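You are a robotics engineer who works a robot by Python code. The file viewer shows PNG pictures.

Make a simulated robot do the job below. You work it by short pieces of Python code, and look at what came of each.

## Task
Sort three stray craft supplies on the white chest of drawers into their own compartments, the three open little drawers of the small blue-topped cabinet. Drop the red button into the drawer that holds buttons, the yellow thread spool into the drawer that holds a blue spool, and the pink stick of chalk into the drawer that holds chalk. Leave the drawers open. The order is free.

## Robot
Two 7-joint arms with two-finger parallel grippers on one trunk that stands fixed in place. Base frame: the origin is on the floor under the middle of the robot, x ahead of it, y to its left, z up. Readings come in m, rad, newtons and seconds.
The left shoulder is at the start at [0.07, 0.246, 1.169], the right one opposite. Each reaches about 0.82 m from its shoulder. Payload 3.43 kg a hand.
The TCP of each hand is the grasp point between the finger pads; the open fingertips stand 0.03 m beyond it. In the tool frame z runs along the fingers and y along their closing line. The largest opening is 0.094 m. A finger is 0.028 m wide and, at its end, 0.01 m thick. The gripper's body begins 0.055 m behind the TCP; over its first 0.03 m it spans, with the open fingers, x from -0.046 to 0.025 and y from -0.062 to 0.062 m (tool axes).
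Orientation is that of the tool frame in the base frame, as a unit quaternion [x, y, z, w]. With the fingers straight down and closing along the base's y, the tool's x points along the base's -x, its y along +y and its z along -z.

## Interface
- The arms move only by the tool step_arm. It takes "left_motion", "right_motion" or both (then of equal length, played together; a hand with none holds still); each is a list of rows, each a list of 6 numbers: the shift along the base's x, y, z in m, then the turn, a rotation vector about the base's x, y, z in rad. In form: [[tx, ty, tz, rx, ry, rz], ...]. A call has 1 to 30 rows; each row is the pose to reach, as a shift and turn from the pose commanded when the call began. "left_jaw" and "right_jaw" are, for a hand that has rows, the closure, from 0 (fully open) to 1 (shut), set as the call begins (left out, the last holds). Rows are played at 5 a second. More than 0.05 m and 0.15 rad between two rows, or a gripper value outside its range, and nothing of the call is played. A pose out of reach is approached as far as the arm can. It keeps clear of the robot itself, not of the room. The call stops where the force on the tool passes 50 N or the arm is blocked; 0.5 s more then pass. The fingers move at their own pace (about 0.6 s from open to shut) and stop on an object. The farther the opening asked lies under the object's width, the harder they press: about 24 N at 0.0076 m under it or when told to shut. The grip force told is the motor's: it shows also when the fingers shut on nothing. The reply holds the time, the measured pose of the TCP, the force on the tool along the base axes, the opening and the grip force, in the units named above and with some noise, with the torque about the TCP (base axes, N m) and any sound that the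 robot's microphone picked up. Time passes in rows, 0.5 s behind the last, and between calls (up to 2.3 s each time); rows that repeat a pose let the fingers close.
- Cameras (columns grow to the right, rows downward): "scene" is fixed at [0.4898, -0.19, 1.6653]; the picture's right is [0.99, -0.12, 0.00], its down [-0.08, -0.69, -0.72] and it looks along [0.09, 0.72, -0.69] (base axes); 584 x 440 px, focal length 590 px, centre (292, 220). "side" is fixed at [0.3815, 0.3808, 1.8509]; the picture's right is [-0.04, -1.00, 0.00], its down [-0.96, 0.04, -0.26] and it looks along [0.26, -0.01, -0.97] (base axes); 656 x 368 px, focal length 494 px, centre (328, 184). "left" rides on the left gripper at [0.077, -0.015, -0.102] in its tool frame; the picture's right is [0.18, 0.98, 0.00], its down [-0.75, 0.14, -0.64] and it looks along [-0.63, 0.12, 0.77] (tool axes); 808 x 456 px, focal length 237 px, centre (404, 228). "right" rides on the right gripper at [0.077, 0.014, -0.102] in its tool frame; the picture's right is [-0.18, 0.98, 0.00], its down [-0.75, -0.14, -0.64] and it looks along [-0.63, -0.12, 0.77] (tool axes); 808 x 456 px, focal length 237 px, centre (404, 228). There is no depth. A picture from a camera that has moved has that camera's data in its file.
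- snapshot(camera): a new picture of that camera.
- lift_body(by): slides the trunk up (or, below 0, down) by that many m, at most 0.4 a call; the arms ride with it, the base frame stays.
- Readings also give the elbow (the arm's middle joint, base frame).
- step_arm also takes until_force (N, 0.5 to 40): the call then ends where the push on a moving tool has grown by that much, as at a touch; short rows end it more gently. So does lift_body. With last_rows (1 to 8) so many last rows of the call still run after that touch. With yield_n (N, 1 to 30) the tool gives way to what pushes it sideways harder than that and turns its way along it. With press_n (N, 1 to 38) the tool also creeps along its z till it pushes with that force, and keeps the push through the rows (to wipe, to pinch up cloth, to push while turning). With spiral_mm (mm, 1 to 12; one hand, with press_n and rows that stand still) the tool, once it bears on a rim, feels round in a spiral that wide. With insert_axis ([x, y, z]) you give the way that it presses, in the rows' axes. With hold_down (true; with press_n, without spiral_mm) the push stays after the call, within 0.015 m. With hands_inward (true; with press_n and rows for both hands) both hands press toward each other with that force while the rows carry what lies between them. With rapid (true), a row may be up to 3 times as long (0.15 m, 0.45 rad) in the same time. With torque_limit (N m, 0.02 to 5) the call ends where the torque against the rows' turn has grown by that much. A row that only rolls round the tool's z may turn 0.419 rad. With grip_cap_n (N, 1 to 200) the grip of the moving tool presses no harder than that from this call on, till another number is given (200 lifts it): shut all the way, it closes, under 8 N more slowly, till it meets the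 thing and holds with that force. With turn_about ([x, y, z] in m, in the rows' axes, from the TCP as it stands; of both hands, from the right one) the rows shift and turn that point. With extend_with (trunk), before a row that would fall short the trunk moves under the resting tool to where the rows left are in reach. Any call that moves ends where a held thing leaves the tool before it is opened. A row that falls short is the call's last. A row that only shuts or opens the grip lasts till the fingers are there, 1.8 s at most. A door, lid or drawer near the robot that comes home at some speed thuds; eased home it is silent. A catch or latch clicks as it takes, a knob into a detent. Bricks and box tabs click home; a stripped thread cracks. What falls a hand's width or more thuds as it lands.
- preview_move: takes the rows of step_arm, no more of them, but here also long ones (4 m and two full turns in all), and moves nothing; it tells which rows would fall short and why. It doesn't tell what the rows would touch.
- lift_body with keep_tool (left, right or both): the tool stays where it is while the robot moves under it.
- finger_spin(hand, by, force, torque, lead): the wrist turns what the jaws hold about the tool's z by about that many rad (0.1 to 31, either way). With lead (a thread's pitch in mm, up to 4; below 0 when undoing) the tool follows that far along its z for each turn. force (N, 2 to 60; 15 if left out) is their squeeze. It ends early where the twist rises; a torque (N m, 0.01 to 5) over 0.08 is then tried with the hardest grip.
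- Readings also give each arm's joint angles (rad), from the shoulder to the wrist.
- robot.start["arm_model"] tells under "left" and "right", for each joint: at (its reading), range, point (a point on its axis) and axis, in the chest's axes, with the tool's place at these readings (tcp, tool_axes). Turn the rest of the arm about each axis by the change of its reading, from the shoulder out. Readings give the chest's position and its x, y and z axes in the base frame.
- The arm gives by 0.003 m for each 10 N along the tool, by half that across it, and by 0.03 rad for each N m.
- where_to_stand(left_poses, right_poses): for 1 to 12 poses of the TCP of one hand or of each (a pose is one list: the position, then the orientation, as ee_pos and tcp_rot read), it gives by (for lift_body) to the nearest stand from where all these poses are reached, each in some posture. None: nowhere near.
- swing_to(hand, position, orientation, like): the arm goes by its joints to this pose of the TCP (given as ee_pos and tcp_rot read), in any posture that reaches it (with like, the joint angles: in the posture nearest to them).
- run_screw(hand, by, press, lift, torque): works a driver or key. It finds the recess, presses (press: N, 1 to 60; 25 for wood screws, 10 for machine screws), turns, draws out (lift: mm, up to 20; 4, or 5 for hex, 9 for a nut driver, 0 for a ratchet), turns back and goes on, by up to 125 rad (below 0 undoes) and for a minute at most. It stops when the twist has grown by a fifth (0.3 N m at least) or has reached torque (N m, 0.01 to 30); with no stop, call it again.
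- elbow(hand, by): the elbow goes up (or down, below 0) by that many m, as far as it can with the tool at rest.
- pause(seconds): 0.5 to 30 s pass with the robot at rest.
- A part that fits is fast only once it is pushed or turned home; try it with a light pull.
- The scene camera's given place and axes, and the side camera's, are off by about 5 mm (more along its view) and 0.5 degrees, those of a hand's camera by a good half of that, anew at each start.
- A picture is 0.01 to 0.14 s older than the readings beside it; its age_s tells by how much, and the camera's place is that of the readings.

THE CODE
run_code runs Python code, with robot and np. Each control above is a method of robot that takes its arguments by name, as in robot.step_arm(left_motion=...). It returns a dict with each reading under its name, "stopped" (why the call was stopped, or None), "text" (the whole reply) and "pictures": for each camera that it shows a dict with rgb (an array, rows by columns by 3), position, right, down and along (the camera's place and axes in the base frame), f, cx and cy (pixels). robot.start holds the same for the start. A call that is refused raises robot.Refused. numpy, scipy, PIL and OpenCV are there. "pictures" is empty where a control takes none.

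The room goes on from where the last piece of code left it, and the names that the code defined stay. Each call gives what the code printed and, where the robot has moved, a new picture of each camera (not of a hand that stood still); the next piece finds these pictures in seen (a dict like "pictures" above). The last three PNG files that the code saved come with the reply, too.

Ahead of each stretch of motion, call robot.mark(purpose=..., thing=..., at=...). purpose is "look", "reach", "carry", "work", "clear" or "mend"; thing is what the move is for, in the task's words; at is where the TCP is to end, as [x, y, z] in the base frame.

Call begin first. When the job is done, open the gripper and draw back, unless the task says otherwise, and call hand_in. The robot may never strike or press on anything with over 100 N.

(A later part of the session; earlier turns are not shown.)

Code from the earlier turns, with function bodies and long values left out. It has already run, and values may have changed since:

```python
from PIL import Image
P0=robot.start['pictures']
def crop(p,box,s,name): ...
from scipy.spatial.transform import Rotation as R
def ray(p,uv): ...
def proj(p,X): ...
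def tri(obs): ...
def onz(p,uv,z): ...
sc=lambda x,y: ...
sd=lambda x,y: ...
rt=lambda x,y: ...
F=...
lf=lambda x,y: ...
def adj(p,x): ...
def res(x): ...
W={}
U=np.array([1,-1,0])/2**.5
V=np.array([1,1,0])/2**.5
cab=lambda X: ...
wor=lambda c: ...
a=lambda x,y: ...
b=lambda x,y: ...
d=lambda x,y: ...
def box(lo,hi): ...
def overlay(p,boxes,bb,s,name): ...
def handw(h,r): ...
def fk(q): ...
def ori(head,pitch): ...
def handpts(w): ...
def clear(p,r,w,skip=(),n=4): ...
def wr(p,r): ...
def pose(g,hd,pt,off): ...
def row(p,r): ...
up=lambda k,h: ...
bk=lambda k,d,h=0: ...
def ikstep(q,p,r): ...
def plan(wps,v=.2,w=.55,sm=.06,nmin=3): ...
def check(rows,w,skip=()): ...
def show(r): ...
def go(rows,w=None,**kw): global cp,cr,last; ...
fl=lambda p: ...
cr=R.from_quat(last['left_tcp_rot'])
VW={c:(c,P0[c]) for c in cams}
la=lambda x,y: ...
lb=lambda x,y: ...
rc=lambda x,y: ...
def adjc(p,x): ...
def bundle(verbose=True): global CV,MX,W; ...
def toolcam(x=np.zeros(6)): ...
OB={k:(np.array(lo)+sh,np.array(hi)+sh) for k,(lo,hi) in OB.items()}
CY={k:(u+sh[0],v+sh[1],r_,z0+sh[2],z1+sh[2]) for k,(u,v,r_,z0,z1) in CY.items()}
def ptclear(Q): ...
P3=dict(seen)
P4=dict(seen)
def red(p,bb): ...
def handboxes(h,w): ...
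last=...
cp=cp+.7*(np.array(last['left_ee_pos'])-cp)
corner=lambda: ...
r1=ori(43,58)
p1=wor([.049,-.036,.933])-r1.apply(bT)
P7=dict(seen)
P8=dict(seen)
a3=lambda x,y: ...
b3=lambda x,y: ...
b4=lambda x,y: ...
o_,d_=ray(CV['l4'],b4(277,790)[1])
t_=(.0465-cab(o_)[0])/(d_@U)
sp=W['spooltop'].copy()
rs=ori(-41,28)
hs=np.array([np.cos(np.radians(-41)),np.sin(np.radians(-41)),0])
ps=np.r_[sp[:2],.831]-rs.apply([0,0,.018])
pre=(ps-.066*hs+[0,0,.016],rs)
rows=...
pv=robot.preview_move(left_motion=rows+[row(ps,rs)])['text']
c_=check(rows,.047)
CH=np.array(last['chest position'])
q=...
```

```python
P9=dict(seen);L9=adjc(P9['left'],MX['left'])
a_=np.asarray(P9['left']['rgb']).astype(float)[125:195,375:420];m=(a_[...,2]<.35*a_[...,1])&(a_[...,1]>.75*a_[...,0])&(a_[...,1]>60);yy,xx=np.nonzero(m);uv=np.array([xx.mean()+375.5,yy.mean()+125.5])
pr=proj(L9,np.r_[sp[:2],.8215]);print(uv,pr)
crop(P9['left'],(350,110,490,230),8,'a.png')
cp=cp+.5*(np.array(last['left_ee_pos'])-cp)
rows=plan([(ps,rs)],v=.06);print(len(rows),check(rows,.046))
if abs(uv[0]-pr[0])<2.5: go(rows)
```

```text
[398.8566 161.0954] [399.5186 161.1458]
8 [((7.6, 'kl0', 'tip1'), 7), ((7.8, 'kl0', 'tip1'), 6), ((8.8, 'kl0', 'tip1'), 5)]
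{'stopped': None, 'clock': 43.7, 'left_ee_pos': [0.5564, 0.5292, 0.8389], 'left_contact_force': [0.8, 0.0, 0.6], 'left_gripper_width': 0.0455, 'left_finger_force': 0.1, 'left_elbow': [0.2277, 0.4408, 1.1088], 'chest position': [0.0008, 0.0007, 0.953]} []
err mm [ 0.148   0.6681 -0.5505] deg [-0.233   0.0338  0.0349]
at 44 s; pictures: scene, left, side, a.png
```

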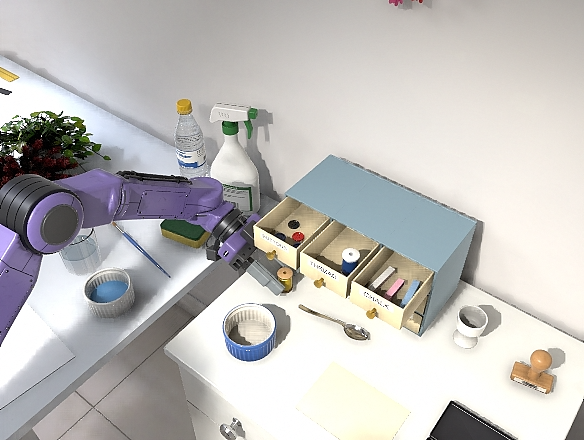

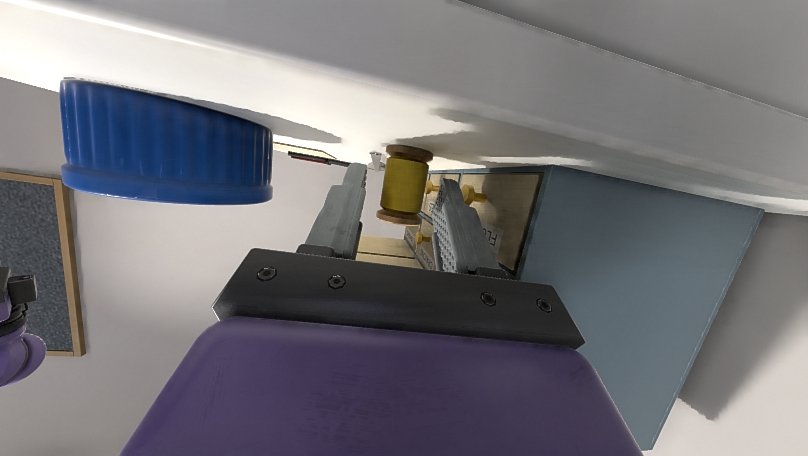

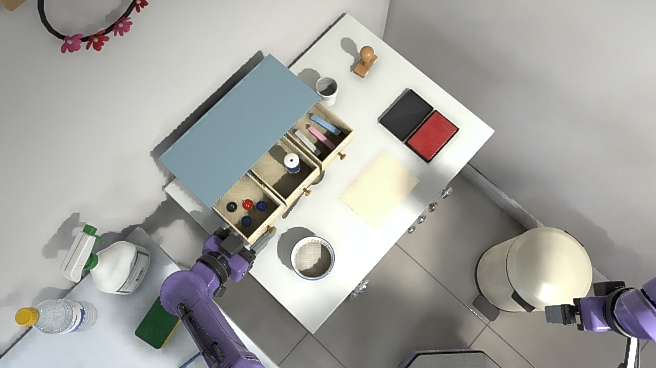

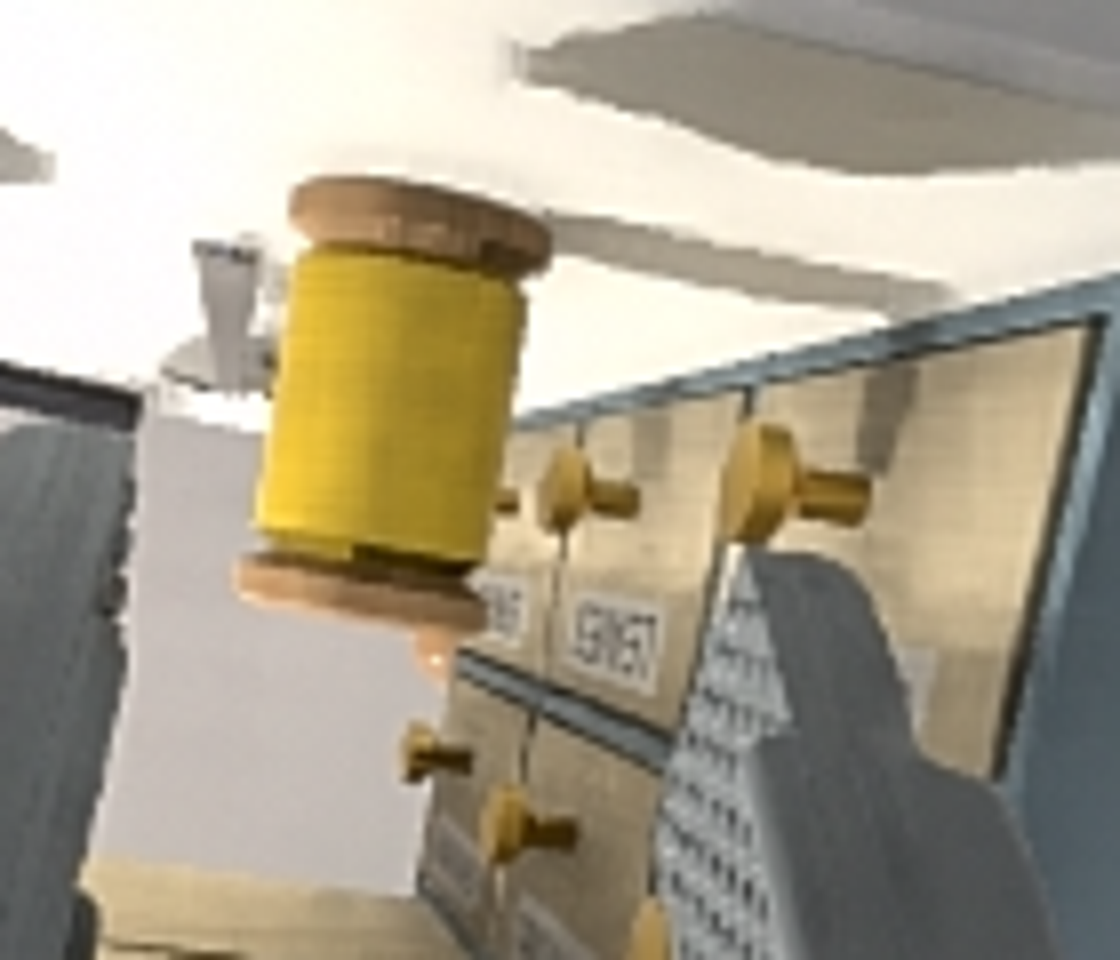

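```python
go([[0]*6],0,grip_cap_n=12)
del CY['yellow'];CY['blue']=(.1645,-.0472,.0137,.921,.964)
mp=np.array(last['left_ee_pos']);gT=cr.inv().apply(np.r_[sp[:2],.831]-mp);gT[1]=0
an=np.linspace(0,2*np.pi,24,endpoint=False)
spP=gT+cr.inv().apply([[.0137*np.cos(a),.0137*np.sin(a),z] for a in an for z in(-.031,-.01,.012)]);botT=gT+cr.inv().apply([0,0,-.031])
def spclear(p,r):
    Q=p+r.apply(spP);c=cab(Q);return ptclear(Q),round(1000*float(np.hypot(np.maximum(np.hypot(c[:,0]-.1645,c[:,1]+.0472)-.0137,0),np.maximum(c[:,2]-.964,0)).min()),1)
for hd,pt,u,v in((-45,28,.129,-.05),(-45,34,.126,-.058),(-45,36,.128,-.066),(-45,38,.126,-.064),(45,30,.123,-.03),(45,34,.124,-.028),(20,34,.127,-.028)):
    r=ori(hd,pt)
    for dz in np.arange(.004,.05,.003):
        p=wor([u,v,.921+dz])-r.apply(botT);c_=clear(p,r,.037,(),3)
        if c_[0][0]>4.5: print(hd,pt,u,v,round(dz,3),c_,spclear(p,r),spclear(p-[0,0,dz-.004],r)[1],wr(p,r));break
```

```text
{'stopped': None, 'clock': 45.0, 'left_ee_pos': [0.5559, 0.5296, 0.8393], 'left_contact_force': [-0.6, -0.2, 0.1], 'left_gripper_width': 0.0271, 'left_finger_force': 11.2, 'left_elbow': [0.2277, 0.4408, 1.1088], 'chest position': [0.0008, 0.0007, 0.953]} []
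err mm [-0.352   1.0681 -0.1505] deg [-0.233   0.0338  0.0349]
-45 28 0.129 -0.05 0.025 [(6.4, 'd1L', 'fin1'), (7.5, 'd1F', 'fin-1'), (10.8, 'd0L', 'cam')] ((12.8, 'd1L'), 8.4) 8.4 (0.559, 1.074)
-45 34 0.126 -0.058 0.037 [(4.9, 'd1F', 'tip-1'), (18.4, 'd1L', 'fin1'), (19.0, 'd0L', 'cam')] ((9.9, 'd1L'), 12.7) 8.8 (0.552, 1.105)
-45 36 0.128 -0.066 0.04 [(6.3, 'd1F', 'tip-1'), (20.0, 'blue', 'tip1'), (22.8, 'd1L', 'fin1')] ((10.3, 'd1F'), 13.8) 8.8 (0.545, 1.114)
-45 38 0.126 -0.064 0.04 [(6.1, 'd1F', 'tip-1'), (21.1, 'blue', 'tip1'), (22.5, 'd1L', 'tip1')] ((10.0, 'd1L'), 14.8) 8.2 (0.548, 1.12)
45 30 0.123 -0.03 0.04 [(6.7, 'd1L', 'tip1'), (7.2, 'd0R', 'tip1'), (14.1, 'blue', 'tip-1')] ((6.8, 'd1L'), 17.6) 17.6 (0.464, 1.096)
45 34 0.124 -0.028 0.04 [(6.5, 'd1L', 'tip1'), (7.4, 'd0R', 'tip1'), (15.3, 'blue', 'tip-1')] ((7.8, 'd1L'), 17.6) 17.6 (0.474, 1.108)
20 34 0.127 -0.028 0.04 [(6.5, 'd1L', 'tip1'), (7.6, 'cab', 'tip1'), (9.5, 'blue', 'tip-1')] ((10.8, 'd1L'), 14.7) 14.7 (0.458, 1.108)
at 45 s; pictures: scene, left, side
```

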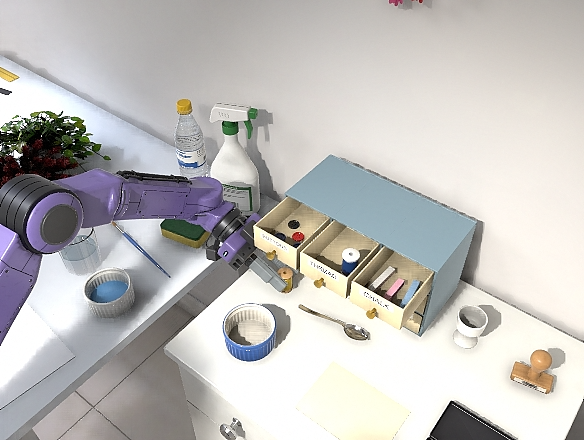

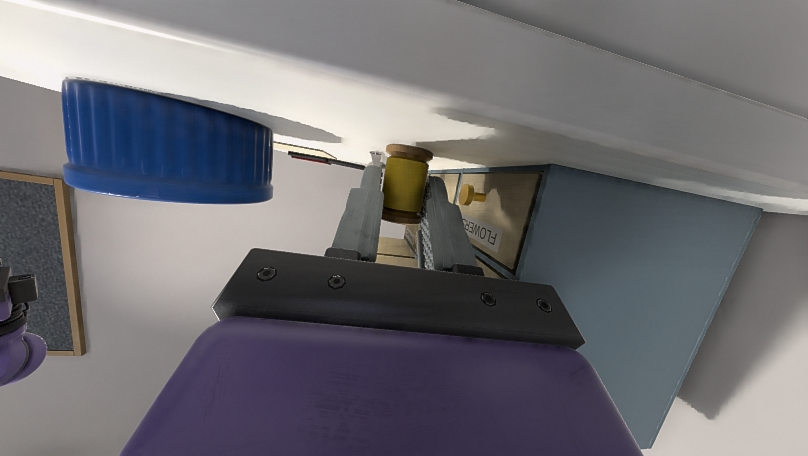

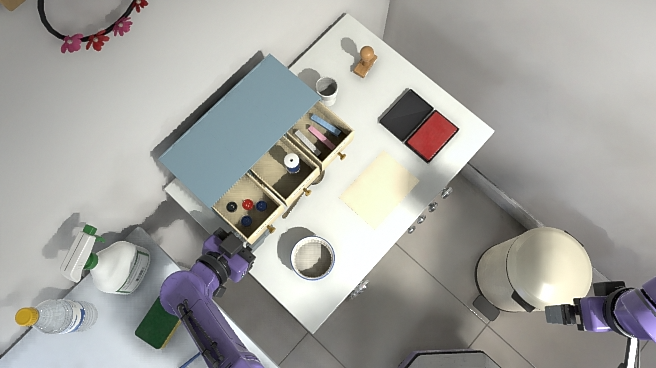

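```python
r2=ori(-45,29.5);p2=wor([.129,-.049,.921+.023])-r2.apply(botT);print(clear(p2,r2,.037),spclear(p2,r2))
rows=plan([(cp+[0,0,.012]-.01*hs,cr),(cp+[0,0,.028]-.085*hs,cr),(np.r_[(cp-.085*hs)[:2],1.045],ori(-43,29)),(np.r_[p2[:2],1.035],r2)],v=.16,sm=.04)
pv=robot.preview_move(left_motion=rows+[row(p2,r2)])['text'];c_=check(rows,.027);sc_=[spclear(cp+x[:3],R.from_rotvec(x[3:])*cr)[0] for x in rows];print(len(rows),pv,c_,sc_)
if pv.startswith('every') and c_[0][0][0]>12 and min(sc_[1:])[0]>12:
    robot.mark(purpose='carry',thing='yellow thread spool',at=fl(p2));go(rows)
    p=robot.snapshot(camera='side')['pictures']['side'];crop(p,(220,125,330,225),10,'a.png')
    topT=gT+rs.inv().apply([0,0,.012]);print((proj(CV['side'],np.array(last['left_ee_pos'])+cr.apply(topT))-[220,125])*10,(proj(CV['side'],W['bluespooltop'])-[220,125])*10)
```

```text
[(5.8, 'd1L', 'fin1'), (7.8, 'd1F', 'fin-1'), (10.1, 'd0R', 'fin1'), (10.5, 'd0L', 'cam')] ((12.8, 'd1L'), 7.8)
16 every row is in reach [((18.0, 'kl0', 'tip1'), 0), ((27.3, 'd0F', 'tip-1'), 5), ((27.4, 'd0F', 'tip-1'), 6)] [(6.8, 'table'), (16.1, 'table'), (23.6, 'table'), (38.1, 'table'), (32.3, 'd0B'), (31.0, 'd0L'), (31.2, 'd0L'), (31.5, 'd0L'), (36.0, 'd0L'), (38.3, 'd0L'), (35.7, 'd0L'), (36.8, 'd0L'), (34.7, 'd0R'), (30.2, 'd1L'), (29.3, 'd1L'), (31.4, 'd1L')]
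{'stopped': None, 'clock': 48.7, 'left_ee_pos': [0.6298, 0.473, 1.0329], 'left_contact_force': [0.5, -0.7, 0.6], 'left_gripper_width': 0.0271, 'left_finger_force': 10.9, 'left_elbow': [0.2387, 0.3892, 1.1412], 'chest position': [0.0007, 0.0003, 0.9536]} []
err mm [ 1.8214 -1.4249 -2.1   ] deg [-0.1805  0.0083  0.2339]
[566.6544 362.484 ] [719.7564 353.6902]
at 49 s; pictures: scene, left, side, a.png
```

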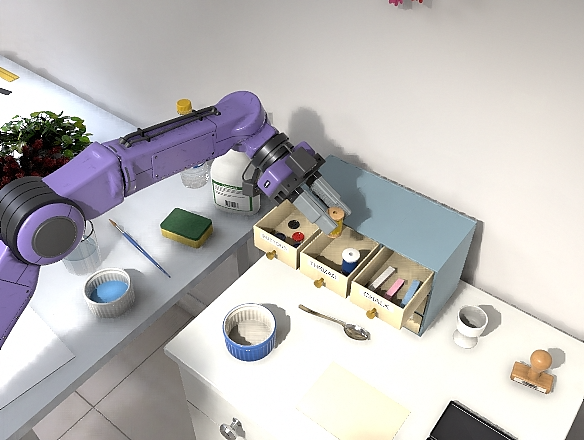

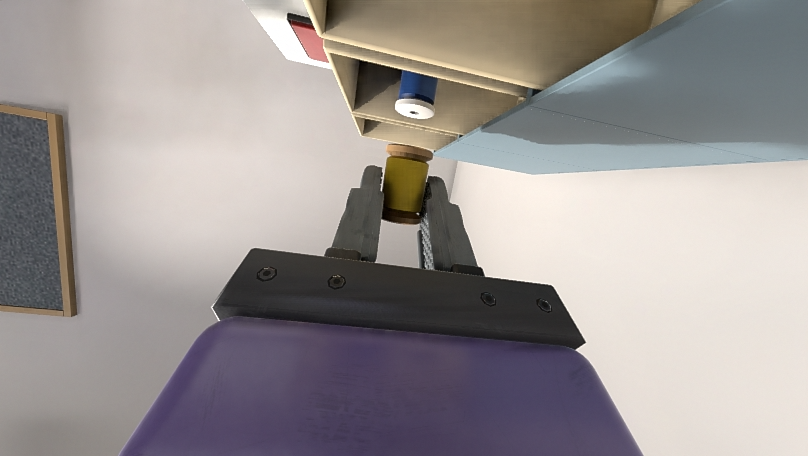

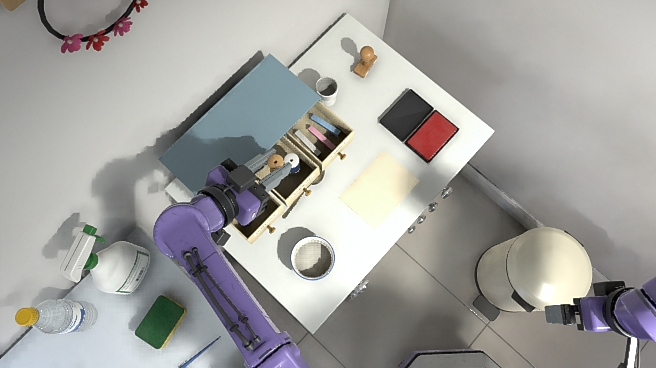

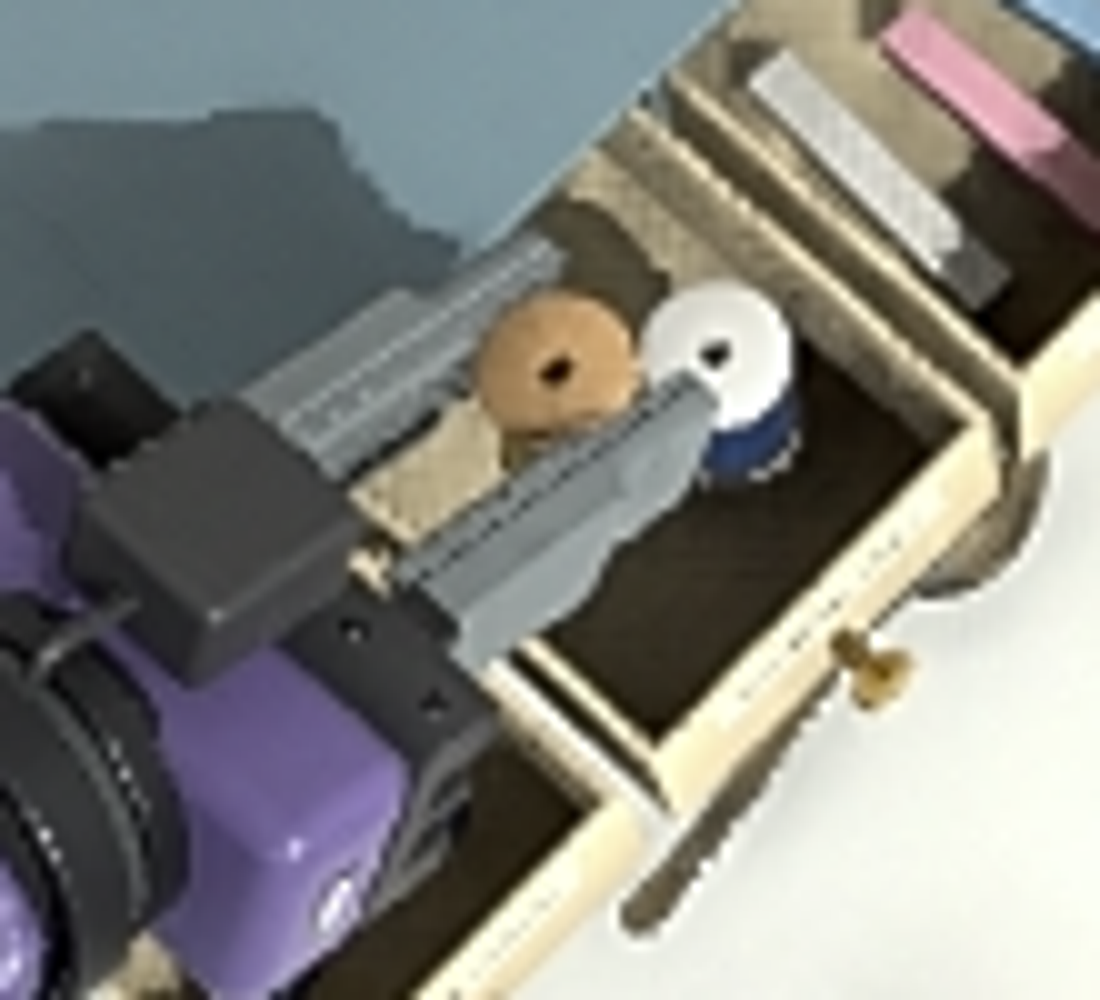

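```python
rows=plan([(p2,r2)],v=.06);print(check(rows,.027))
go(rows,until_force=3)
mp=np.array(last['left_ee_pos']);mr=R.from_quat(last['left_tcp_rot']);print(clear(mp,mr,.037),spclear(mp,mr))
if not last['stopped'] and spclear(mp,mr)[1]>4:
    robot.mark(purpose='clear',thing='yellow thread spool',at=fl(p2+[0,0,.1]-.05*U-.06*V))
    go([[0]*6],.037)
    p=robot.snapshot(camera='side')['pictures']['side'];crop(p,(220,125,330,225),10,'a.png')
```

```text
[((5.8, 'd1L', 'fin1'), 5), ((9.0, 'd1L', 'fin-1'), 4), ((11.7, 'd0L', 'cam'), 3)]
{'stopped': None, 'clock': 51.2, 'left_ee_pos': [0.6269, 0.4748, 0.9828], 'left_contact_force': [-0.3, -0.3, -1.0], 'left_gripper_width': 0.0271, 'left_finger_force': 10.3, 'left_elbow': [0.2485, 0.392, 1.1319], 'chest position': [-0.0, 0.0007, 0.9532]} []
err mm [-1.0786  0.3751 -0.9279] deg [-0.2186  0.0241  0.089 ]
[(4.5, 'd1L', 'tip1'), (7.1, 'd1F', 'fin-1'), (8.7, 'd0R', 'fin1'), (11.3, 'd0F', 'fin-1')] ((11.9, 'd1L'), 8.8)
{'stopped': None, 'clock': 51.8, 'left_ee_pos': [0.627, 0.4748, 0.9829], 'left_contact_force': [0.5, -0.4, -0.4], 'left_gripper_width': 0.037, 'left_finger_force': 0.0, 'left_elbow': [0.2485, 0.392, 1.1319], 'chest position': [-0.0, 0.0006, 0.9532]} []
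err mm [-0.9786  0.3751 -0.8279] deg [-0.1583  0.0616  0.2716]
at 52 s; pictures: scene, left, side, a.png
```

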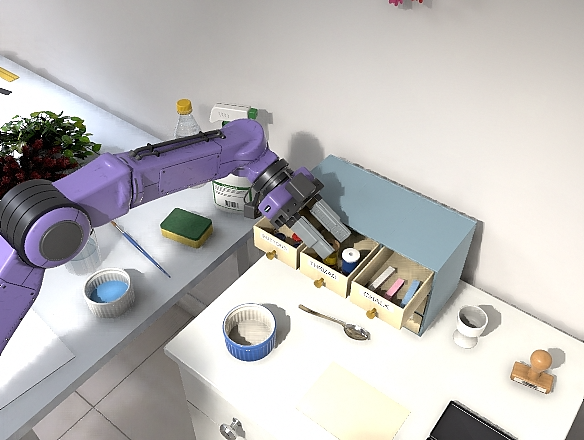

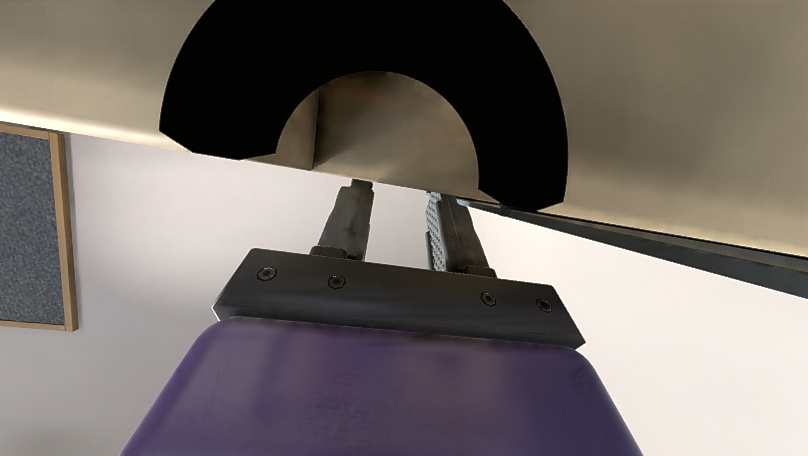

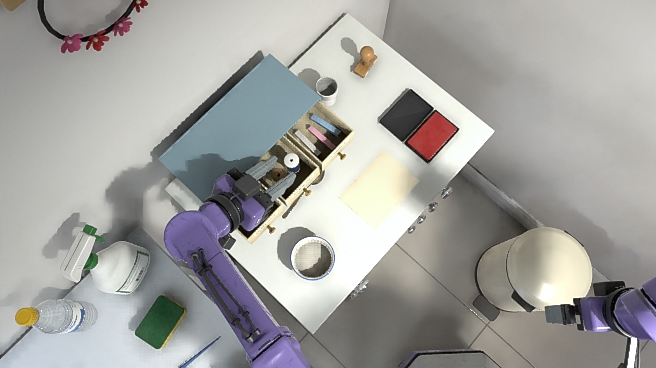

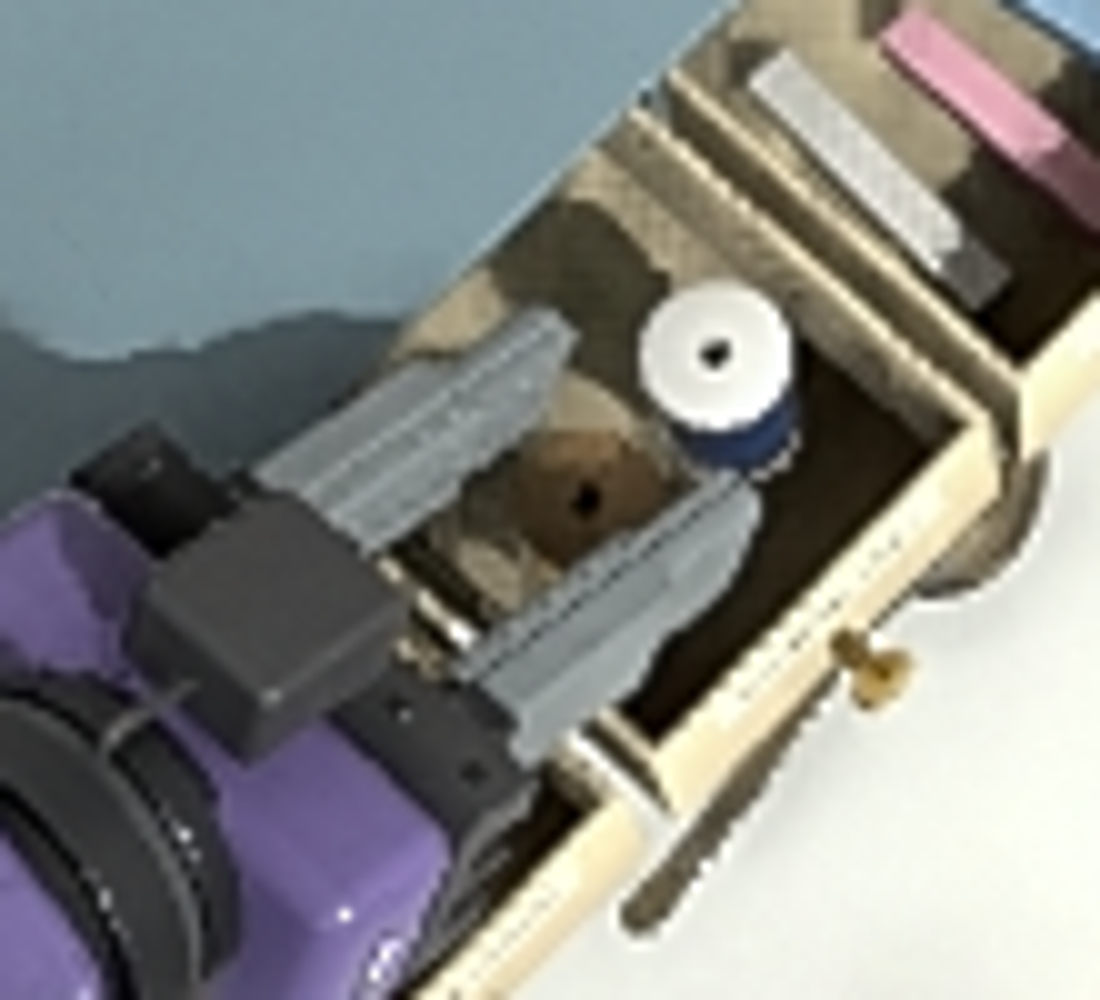

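```python
rows=plan([(cp+[0,0,.05]-.008*U,cr)],v=.12);print(check(rows,.037));go(rows)
rows=plan([(p2+[0,0,.1]-.05*U-.09*V,ori(-30,36))],v=.17);pv=robot.preview_move(left_motion=rows)['text'];print(pv,check(rows,.094))
if pv.startswith('every') and not last['stopped']:
    robot.mark(purpose='clear',thing='yellow thread spool',at=fl(cp+rows[-1][:3]));go(rows,.094)
PE={c:robot.snapshot(camera=c)['pictures'][c] for c in('scene','side')}
for c,bb,n in(('scene',(150,90,584,440),'a.png'),('side',(0,10,500,368),'b.png')):
    ims=[np.asarray(P[c]['rgb'])[bb[1]:bb[3],bb[0]:bb[2]] for P in(P0,PE)]
    im=Image.fromarray(np.hstack(ims).astype(np.uint8));im.resize((im.width*2,im.height*2),Image.BICUBIC).save(n)
crop(PE['scene'],(240,170,460,340),6,'c.png')
```

```text
[((11.5, 'd1L', 'fin1'), 0), ((19.1, 'cab', 'tip1'), 1), ((30.1, 'cab', 'tip1'), 2)]
{'stopped': None, 'clock': 53.2, 'left_ee_pos': [0.6226, 0.4801, 1.0334], 'left_contact_force': [-0.2, 0.3, 0.6], 'left_gripper_width': 0.037, 'left_finger_force': 0.1, 'left_elbow': [0.2403, 0.3958, 1.1374], 'chest position': [-0.0, 0.0005, 0.9532]} []
err mm [ 0.2782  0.0182 -0.3279] deg [-0.1271 -0.0138  0.1424]
every row is in reach [((38.3, 'cab', 'tip1'), 0), ((53.2, 'cab', 'tip1'), 1), ((70.7, 'd0R', 'tip1'), 2)]
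{'stopped': None, 'clock': 54.9, 'left_ee_pos': [0.5287, 0.4491, 1.0821], 'left_contact_force': [0.8, -0.4, -0.1], 'left_gripper_width': 0.094, 'left_finger_force': 0.1, 'left_elbow': [0.1603, 0.2867, 1.2246], 'chest position': [-0.0, 0.0006, 0.9536]} []
err mm [-0.2837  2.9594 -1.6279] deg [-0.1232  0.0533 -0.138 ]
at 55 s; pictures: scene, left, side, a.png, b.png, c.png
```

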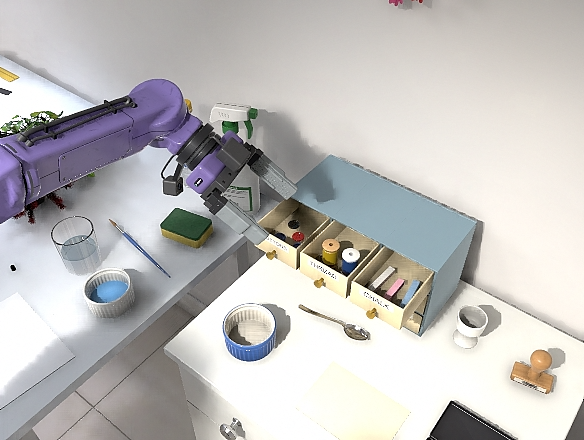

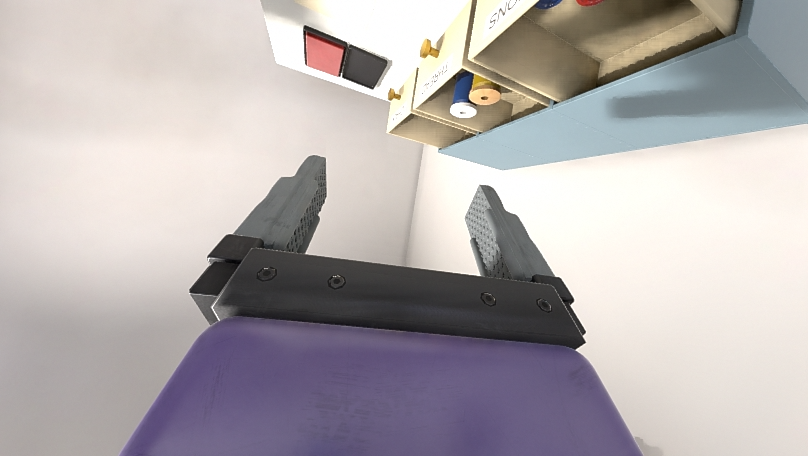

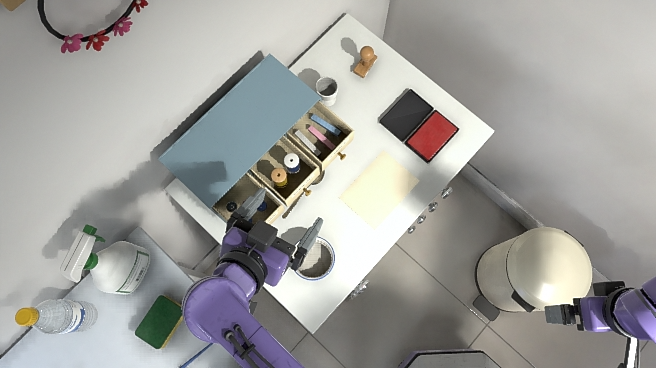

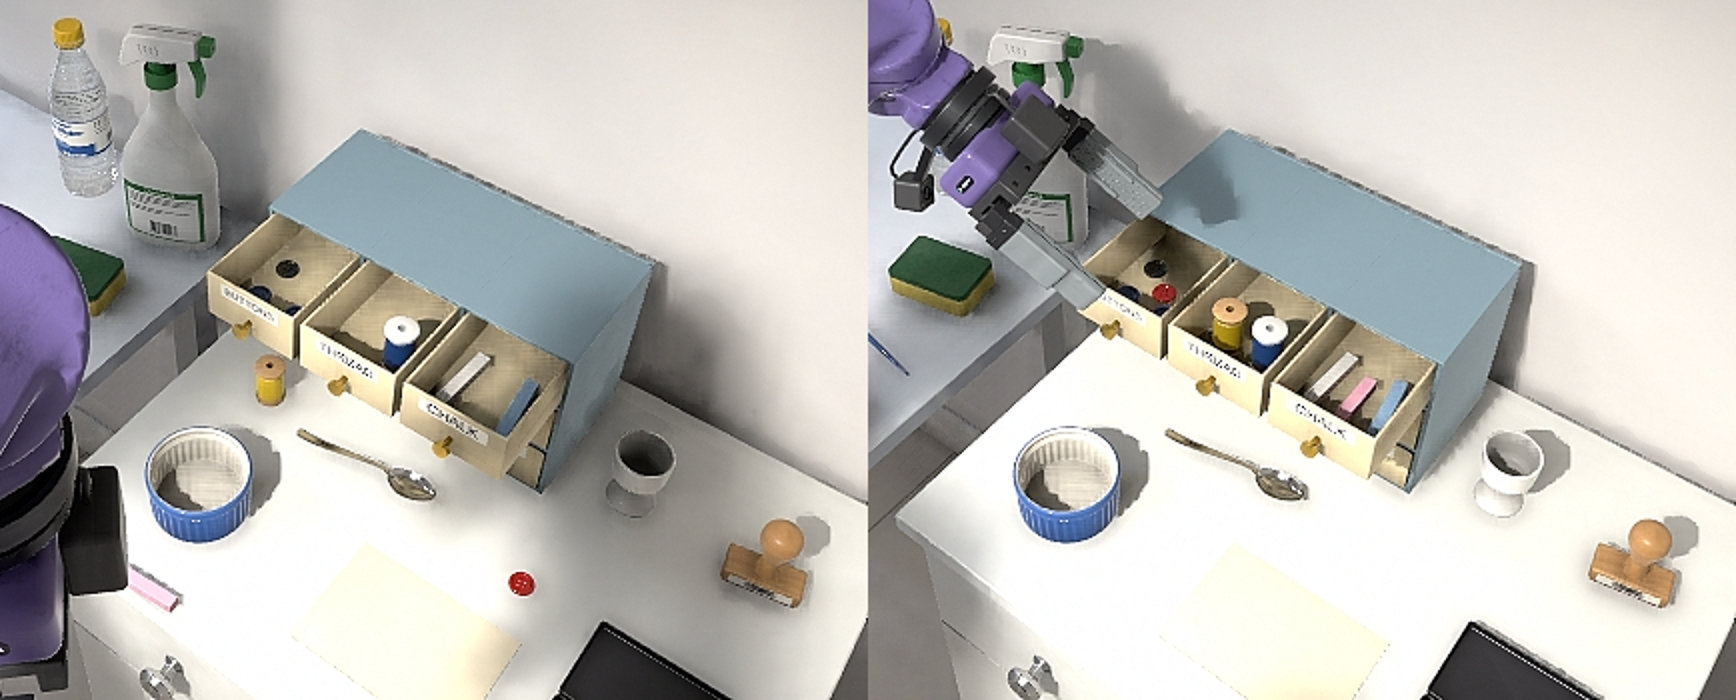

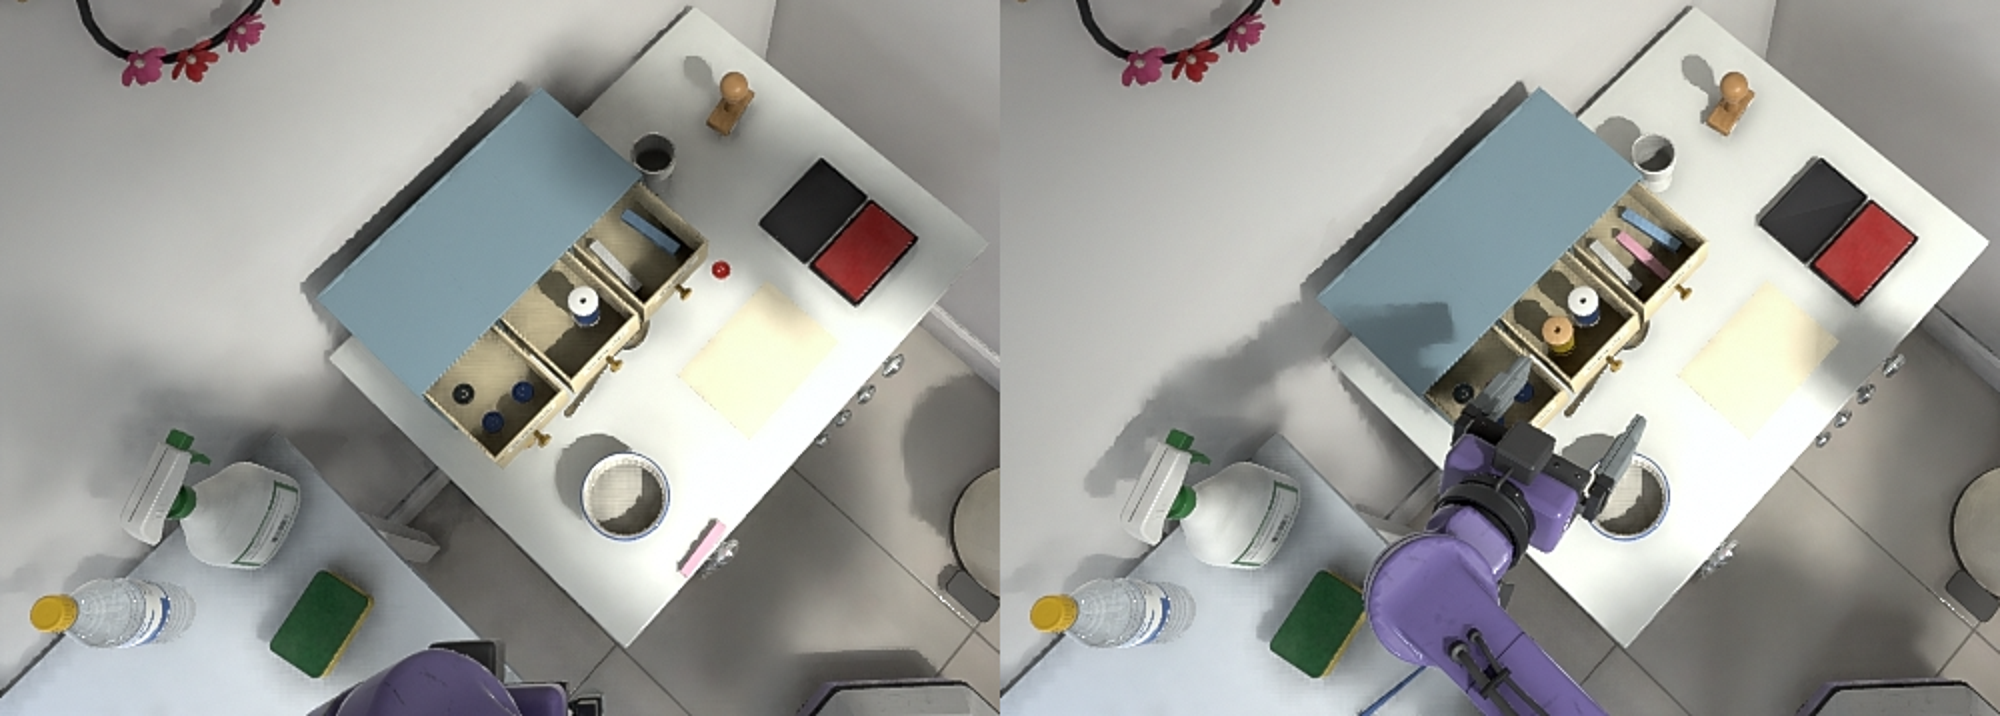

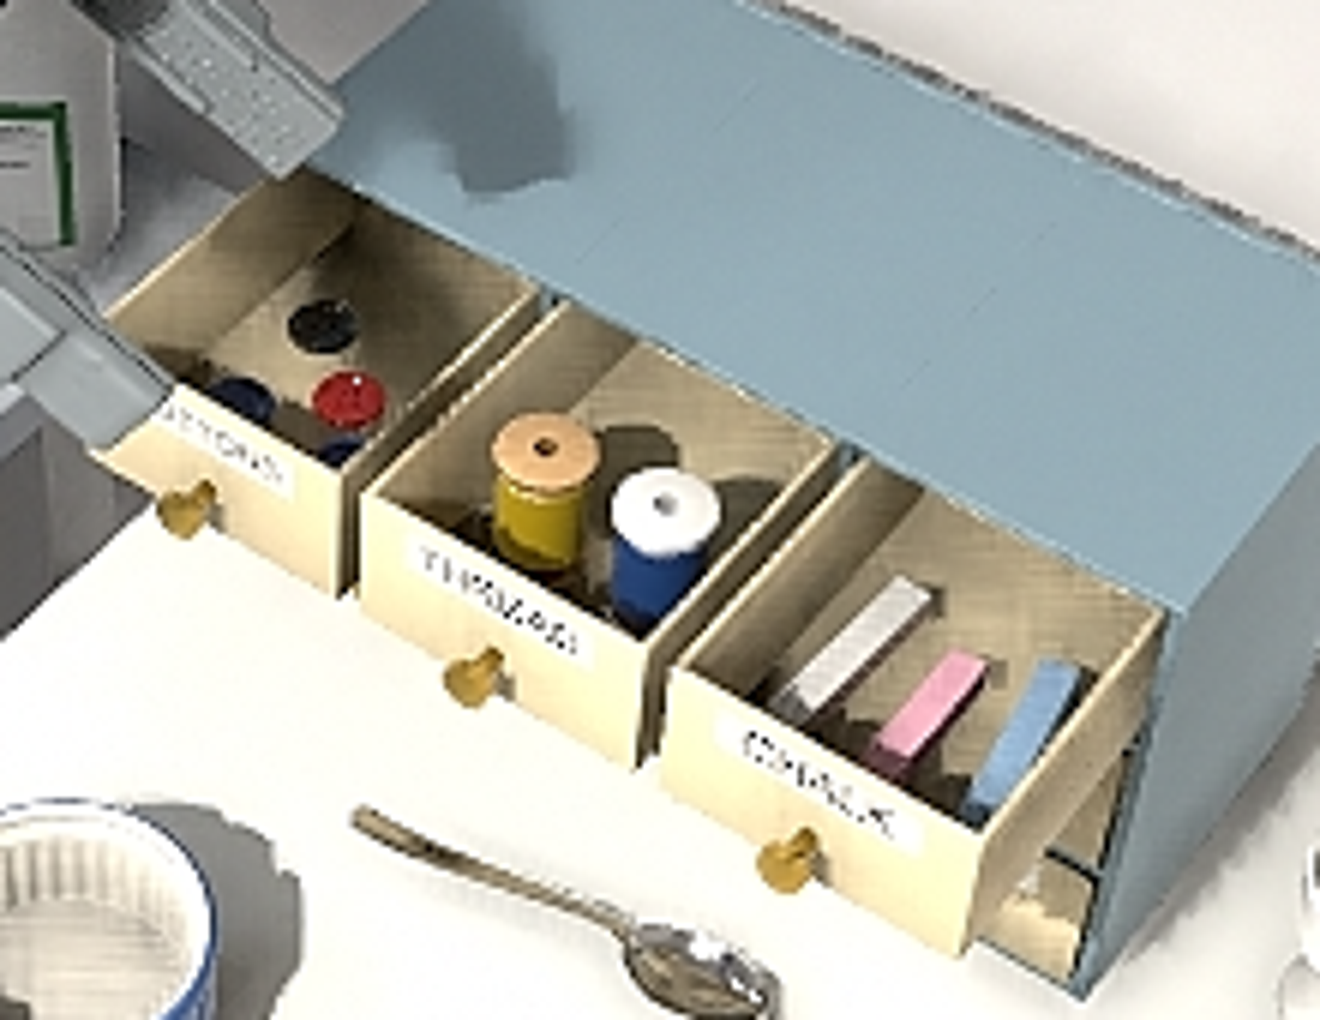

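Request:
hand_in()

```text
Handed in.
```

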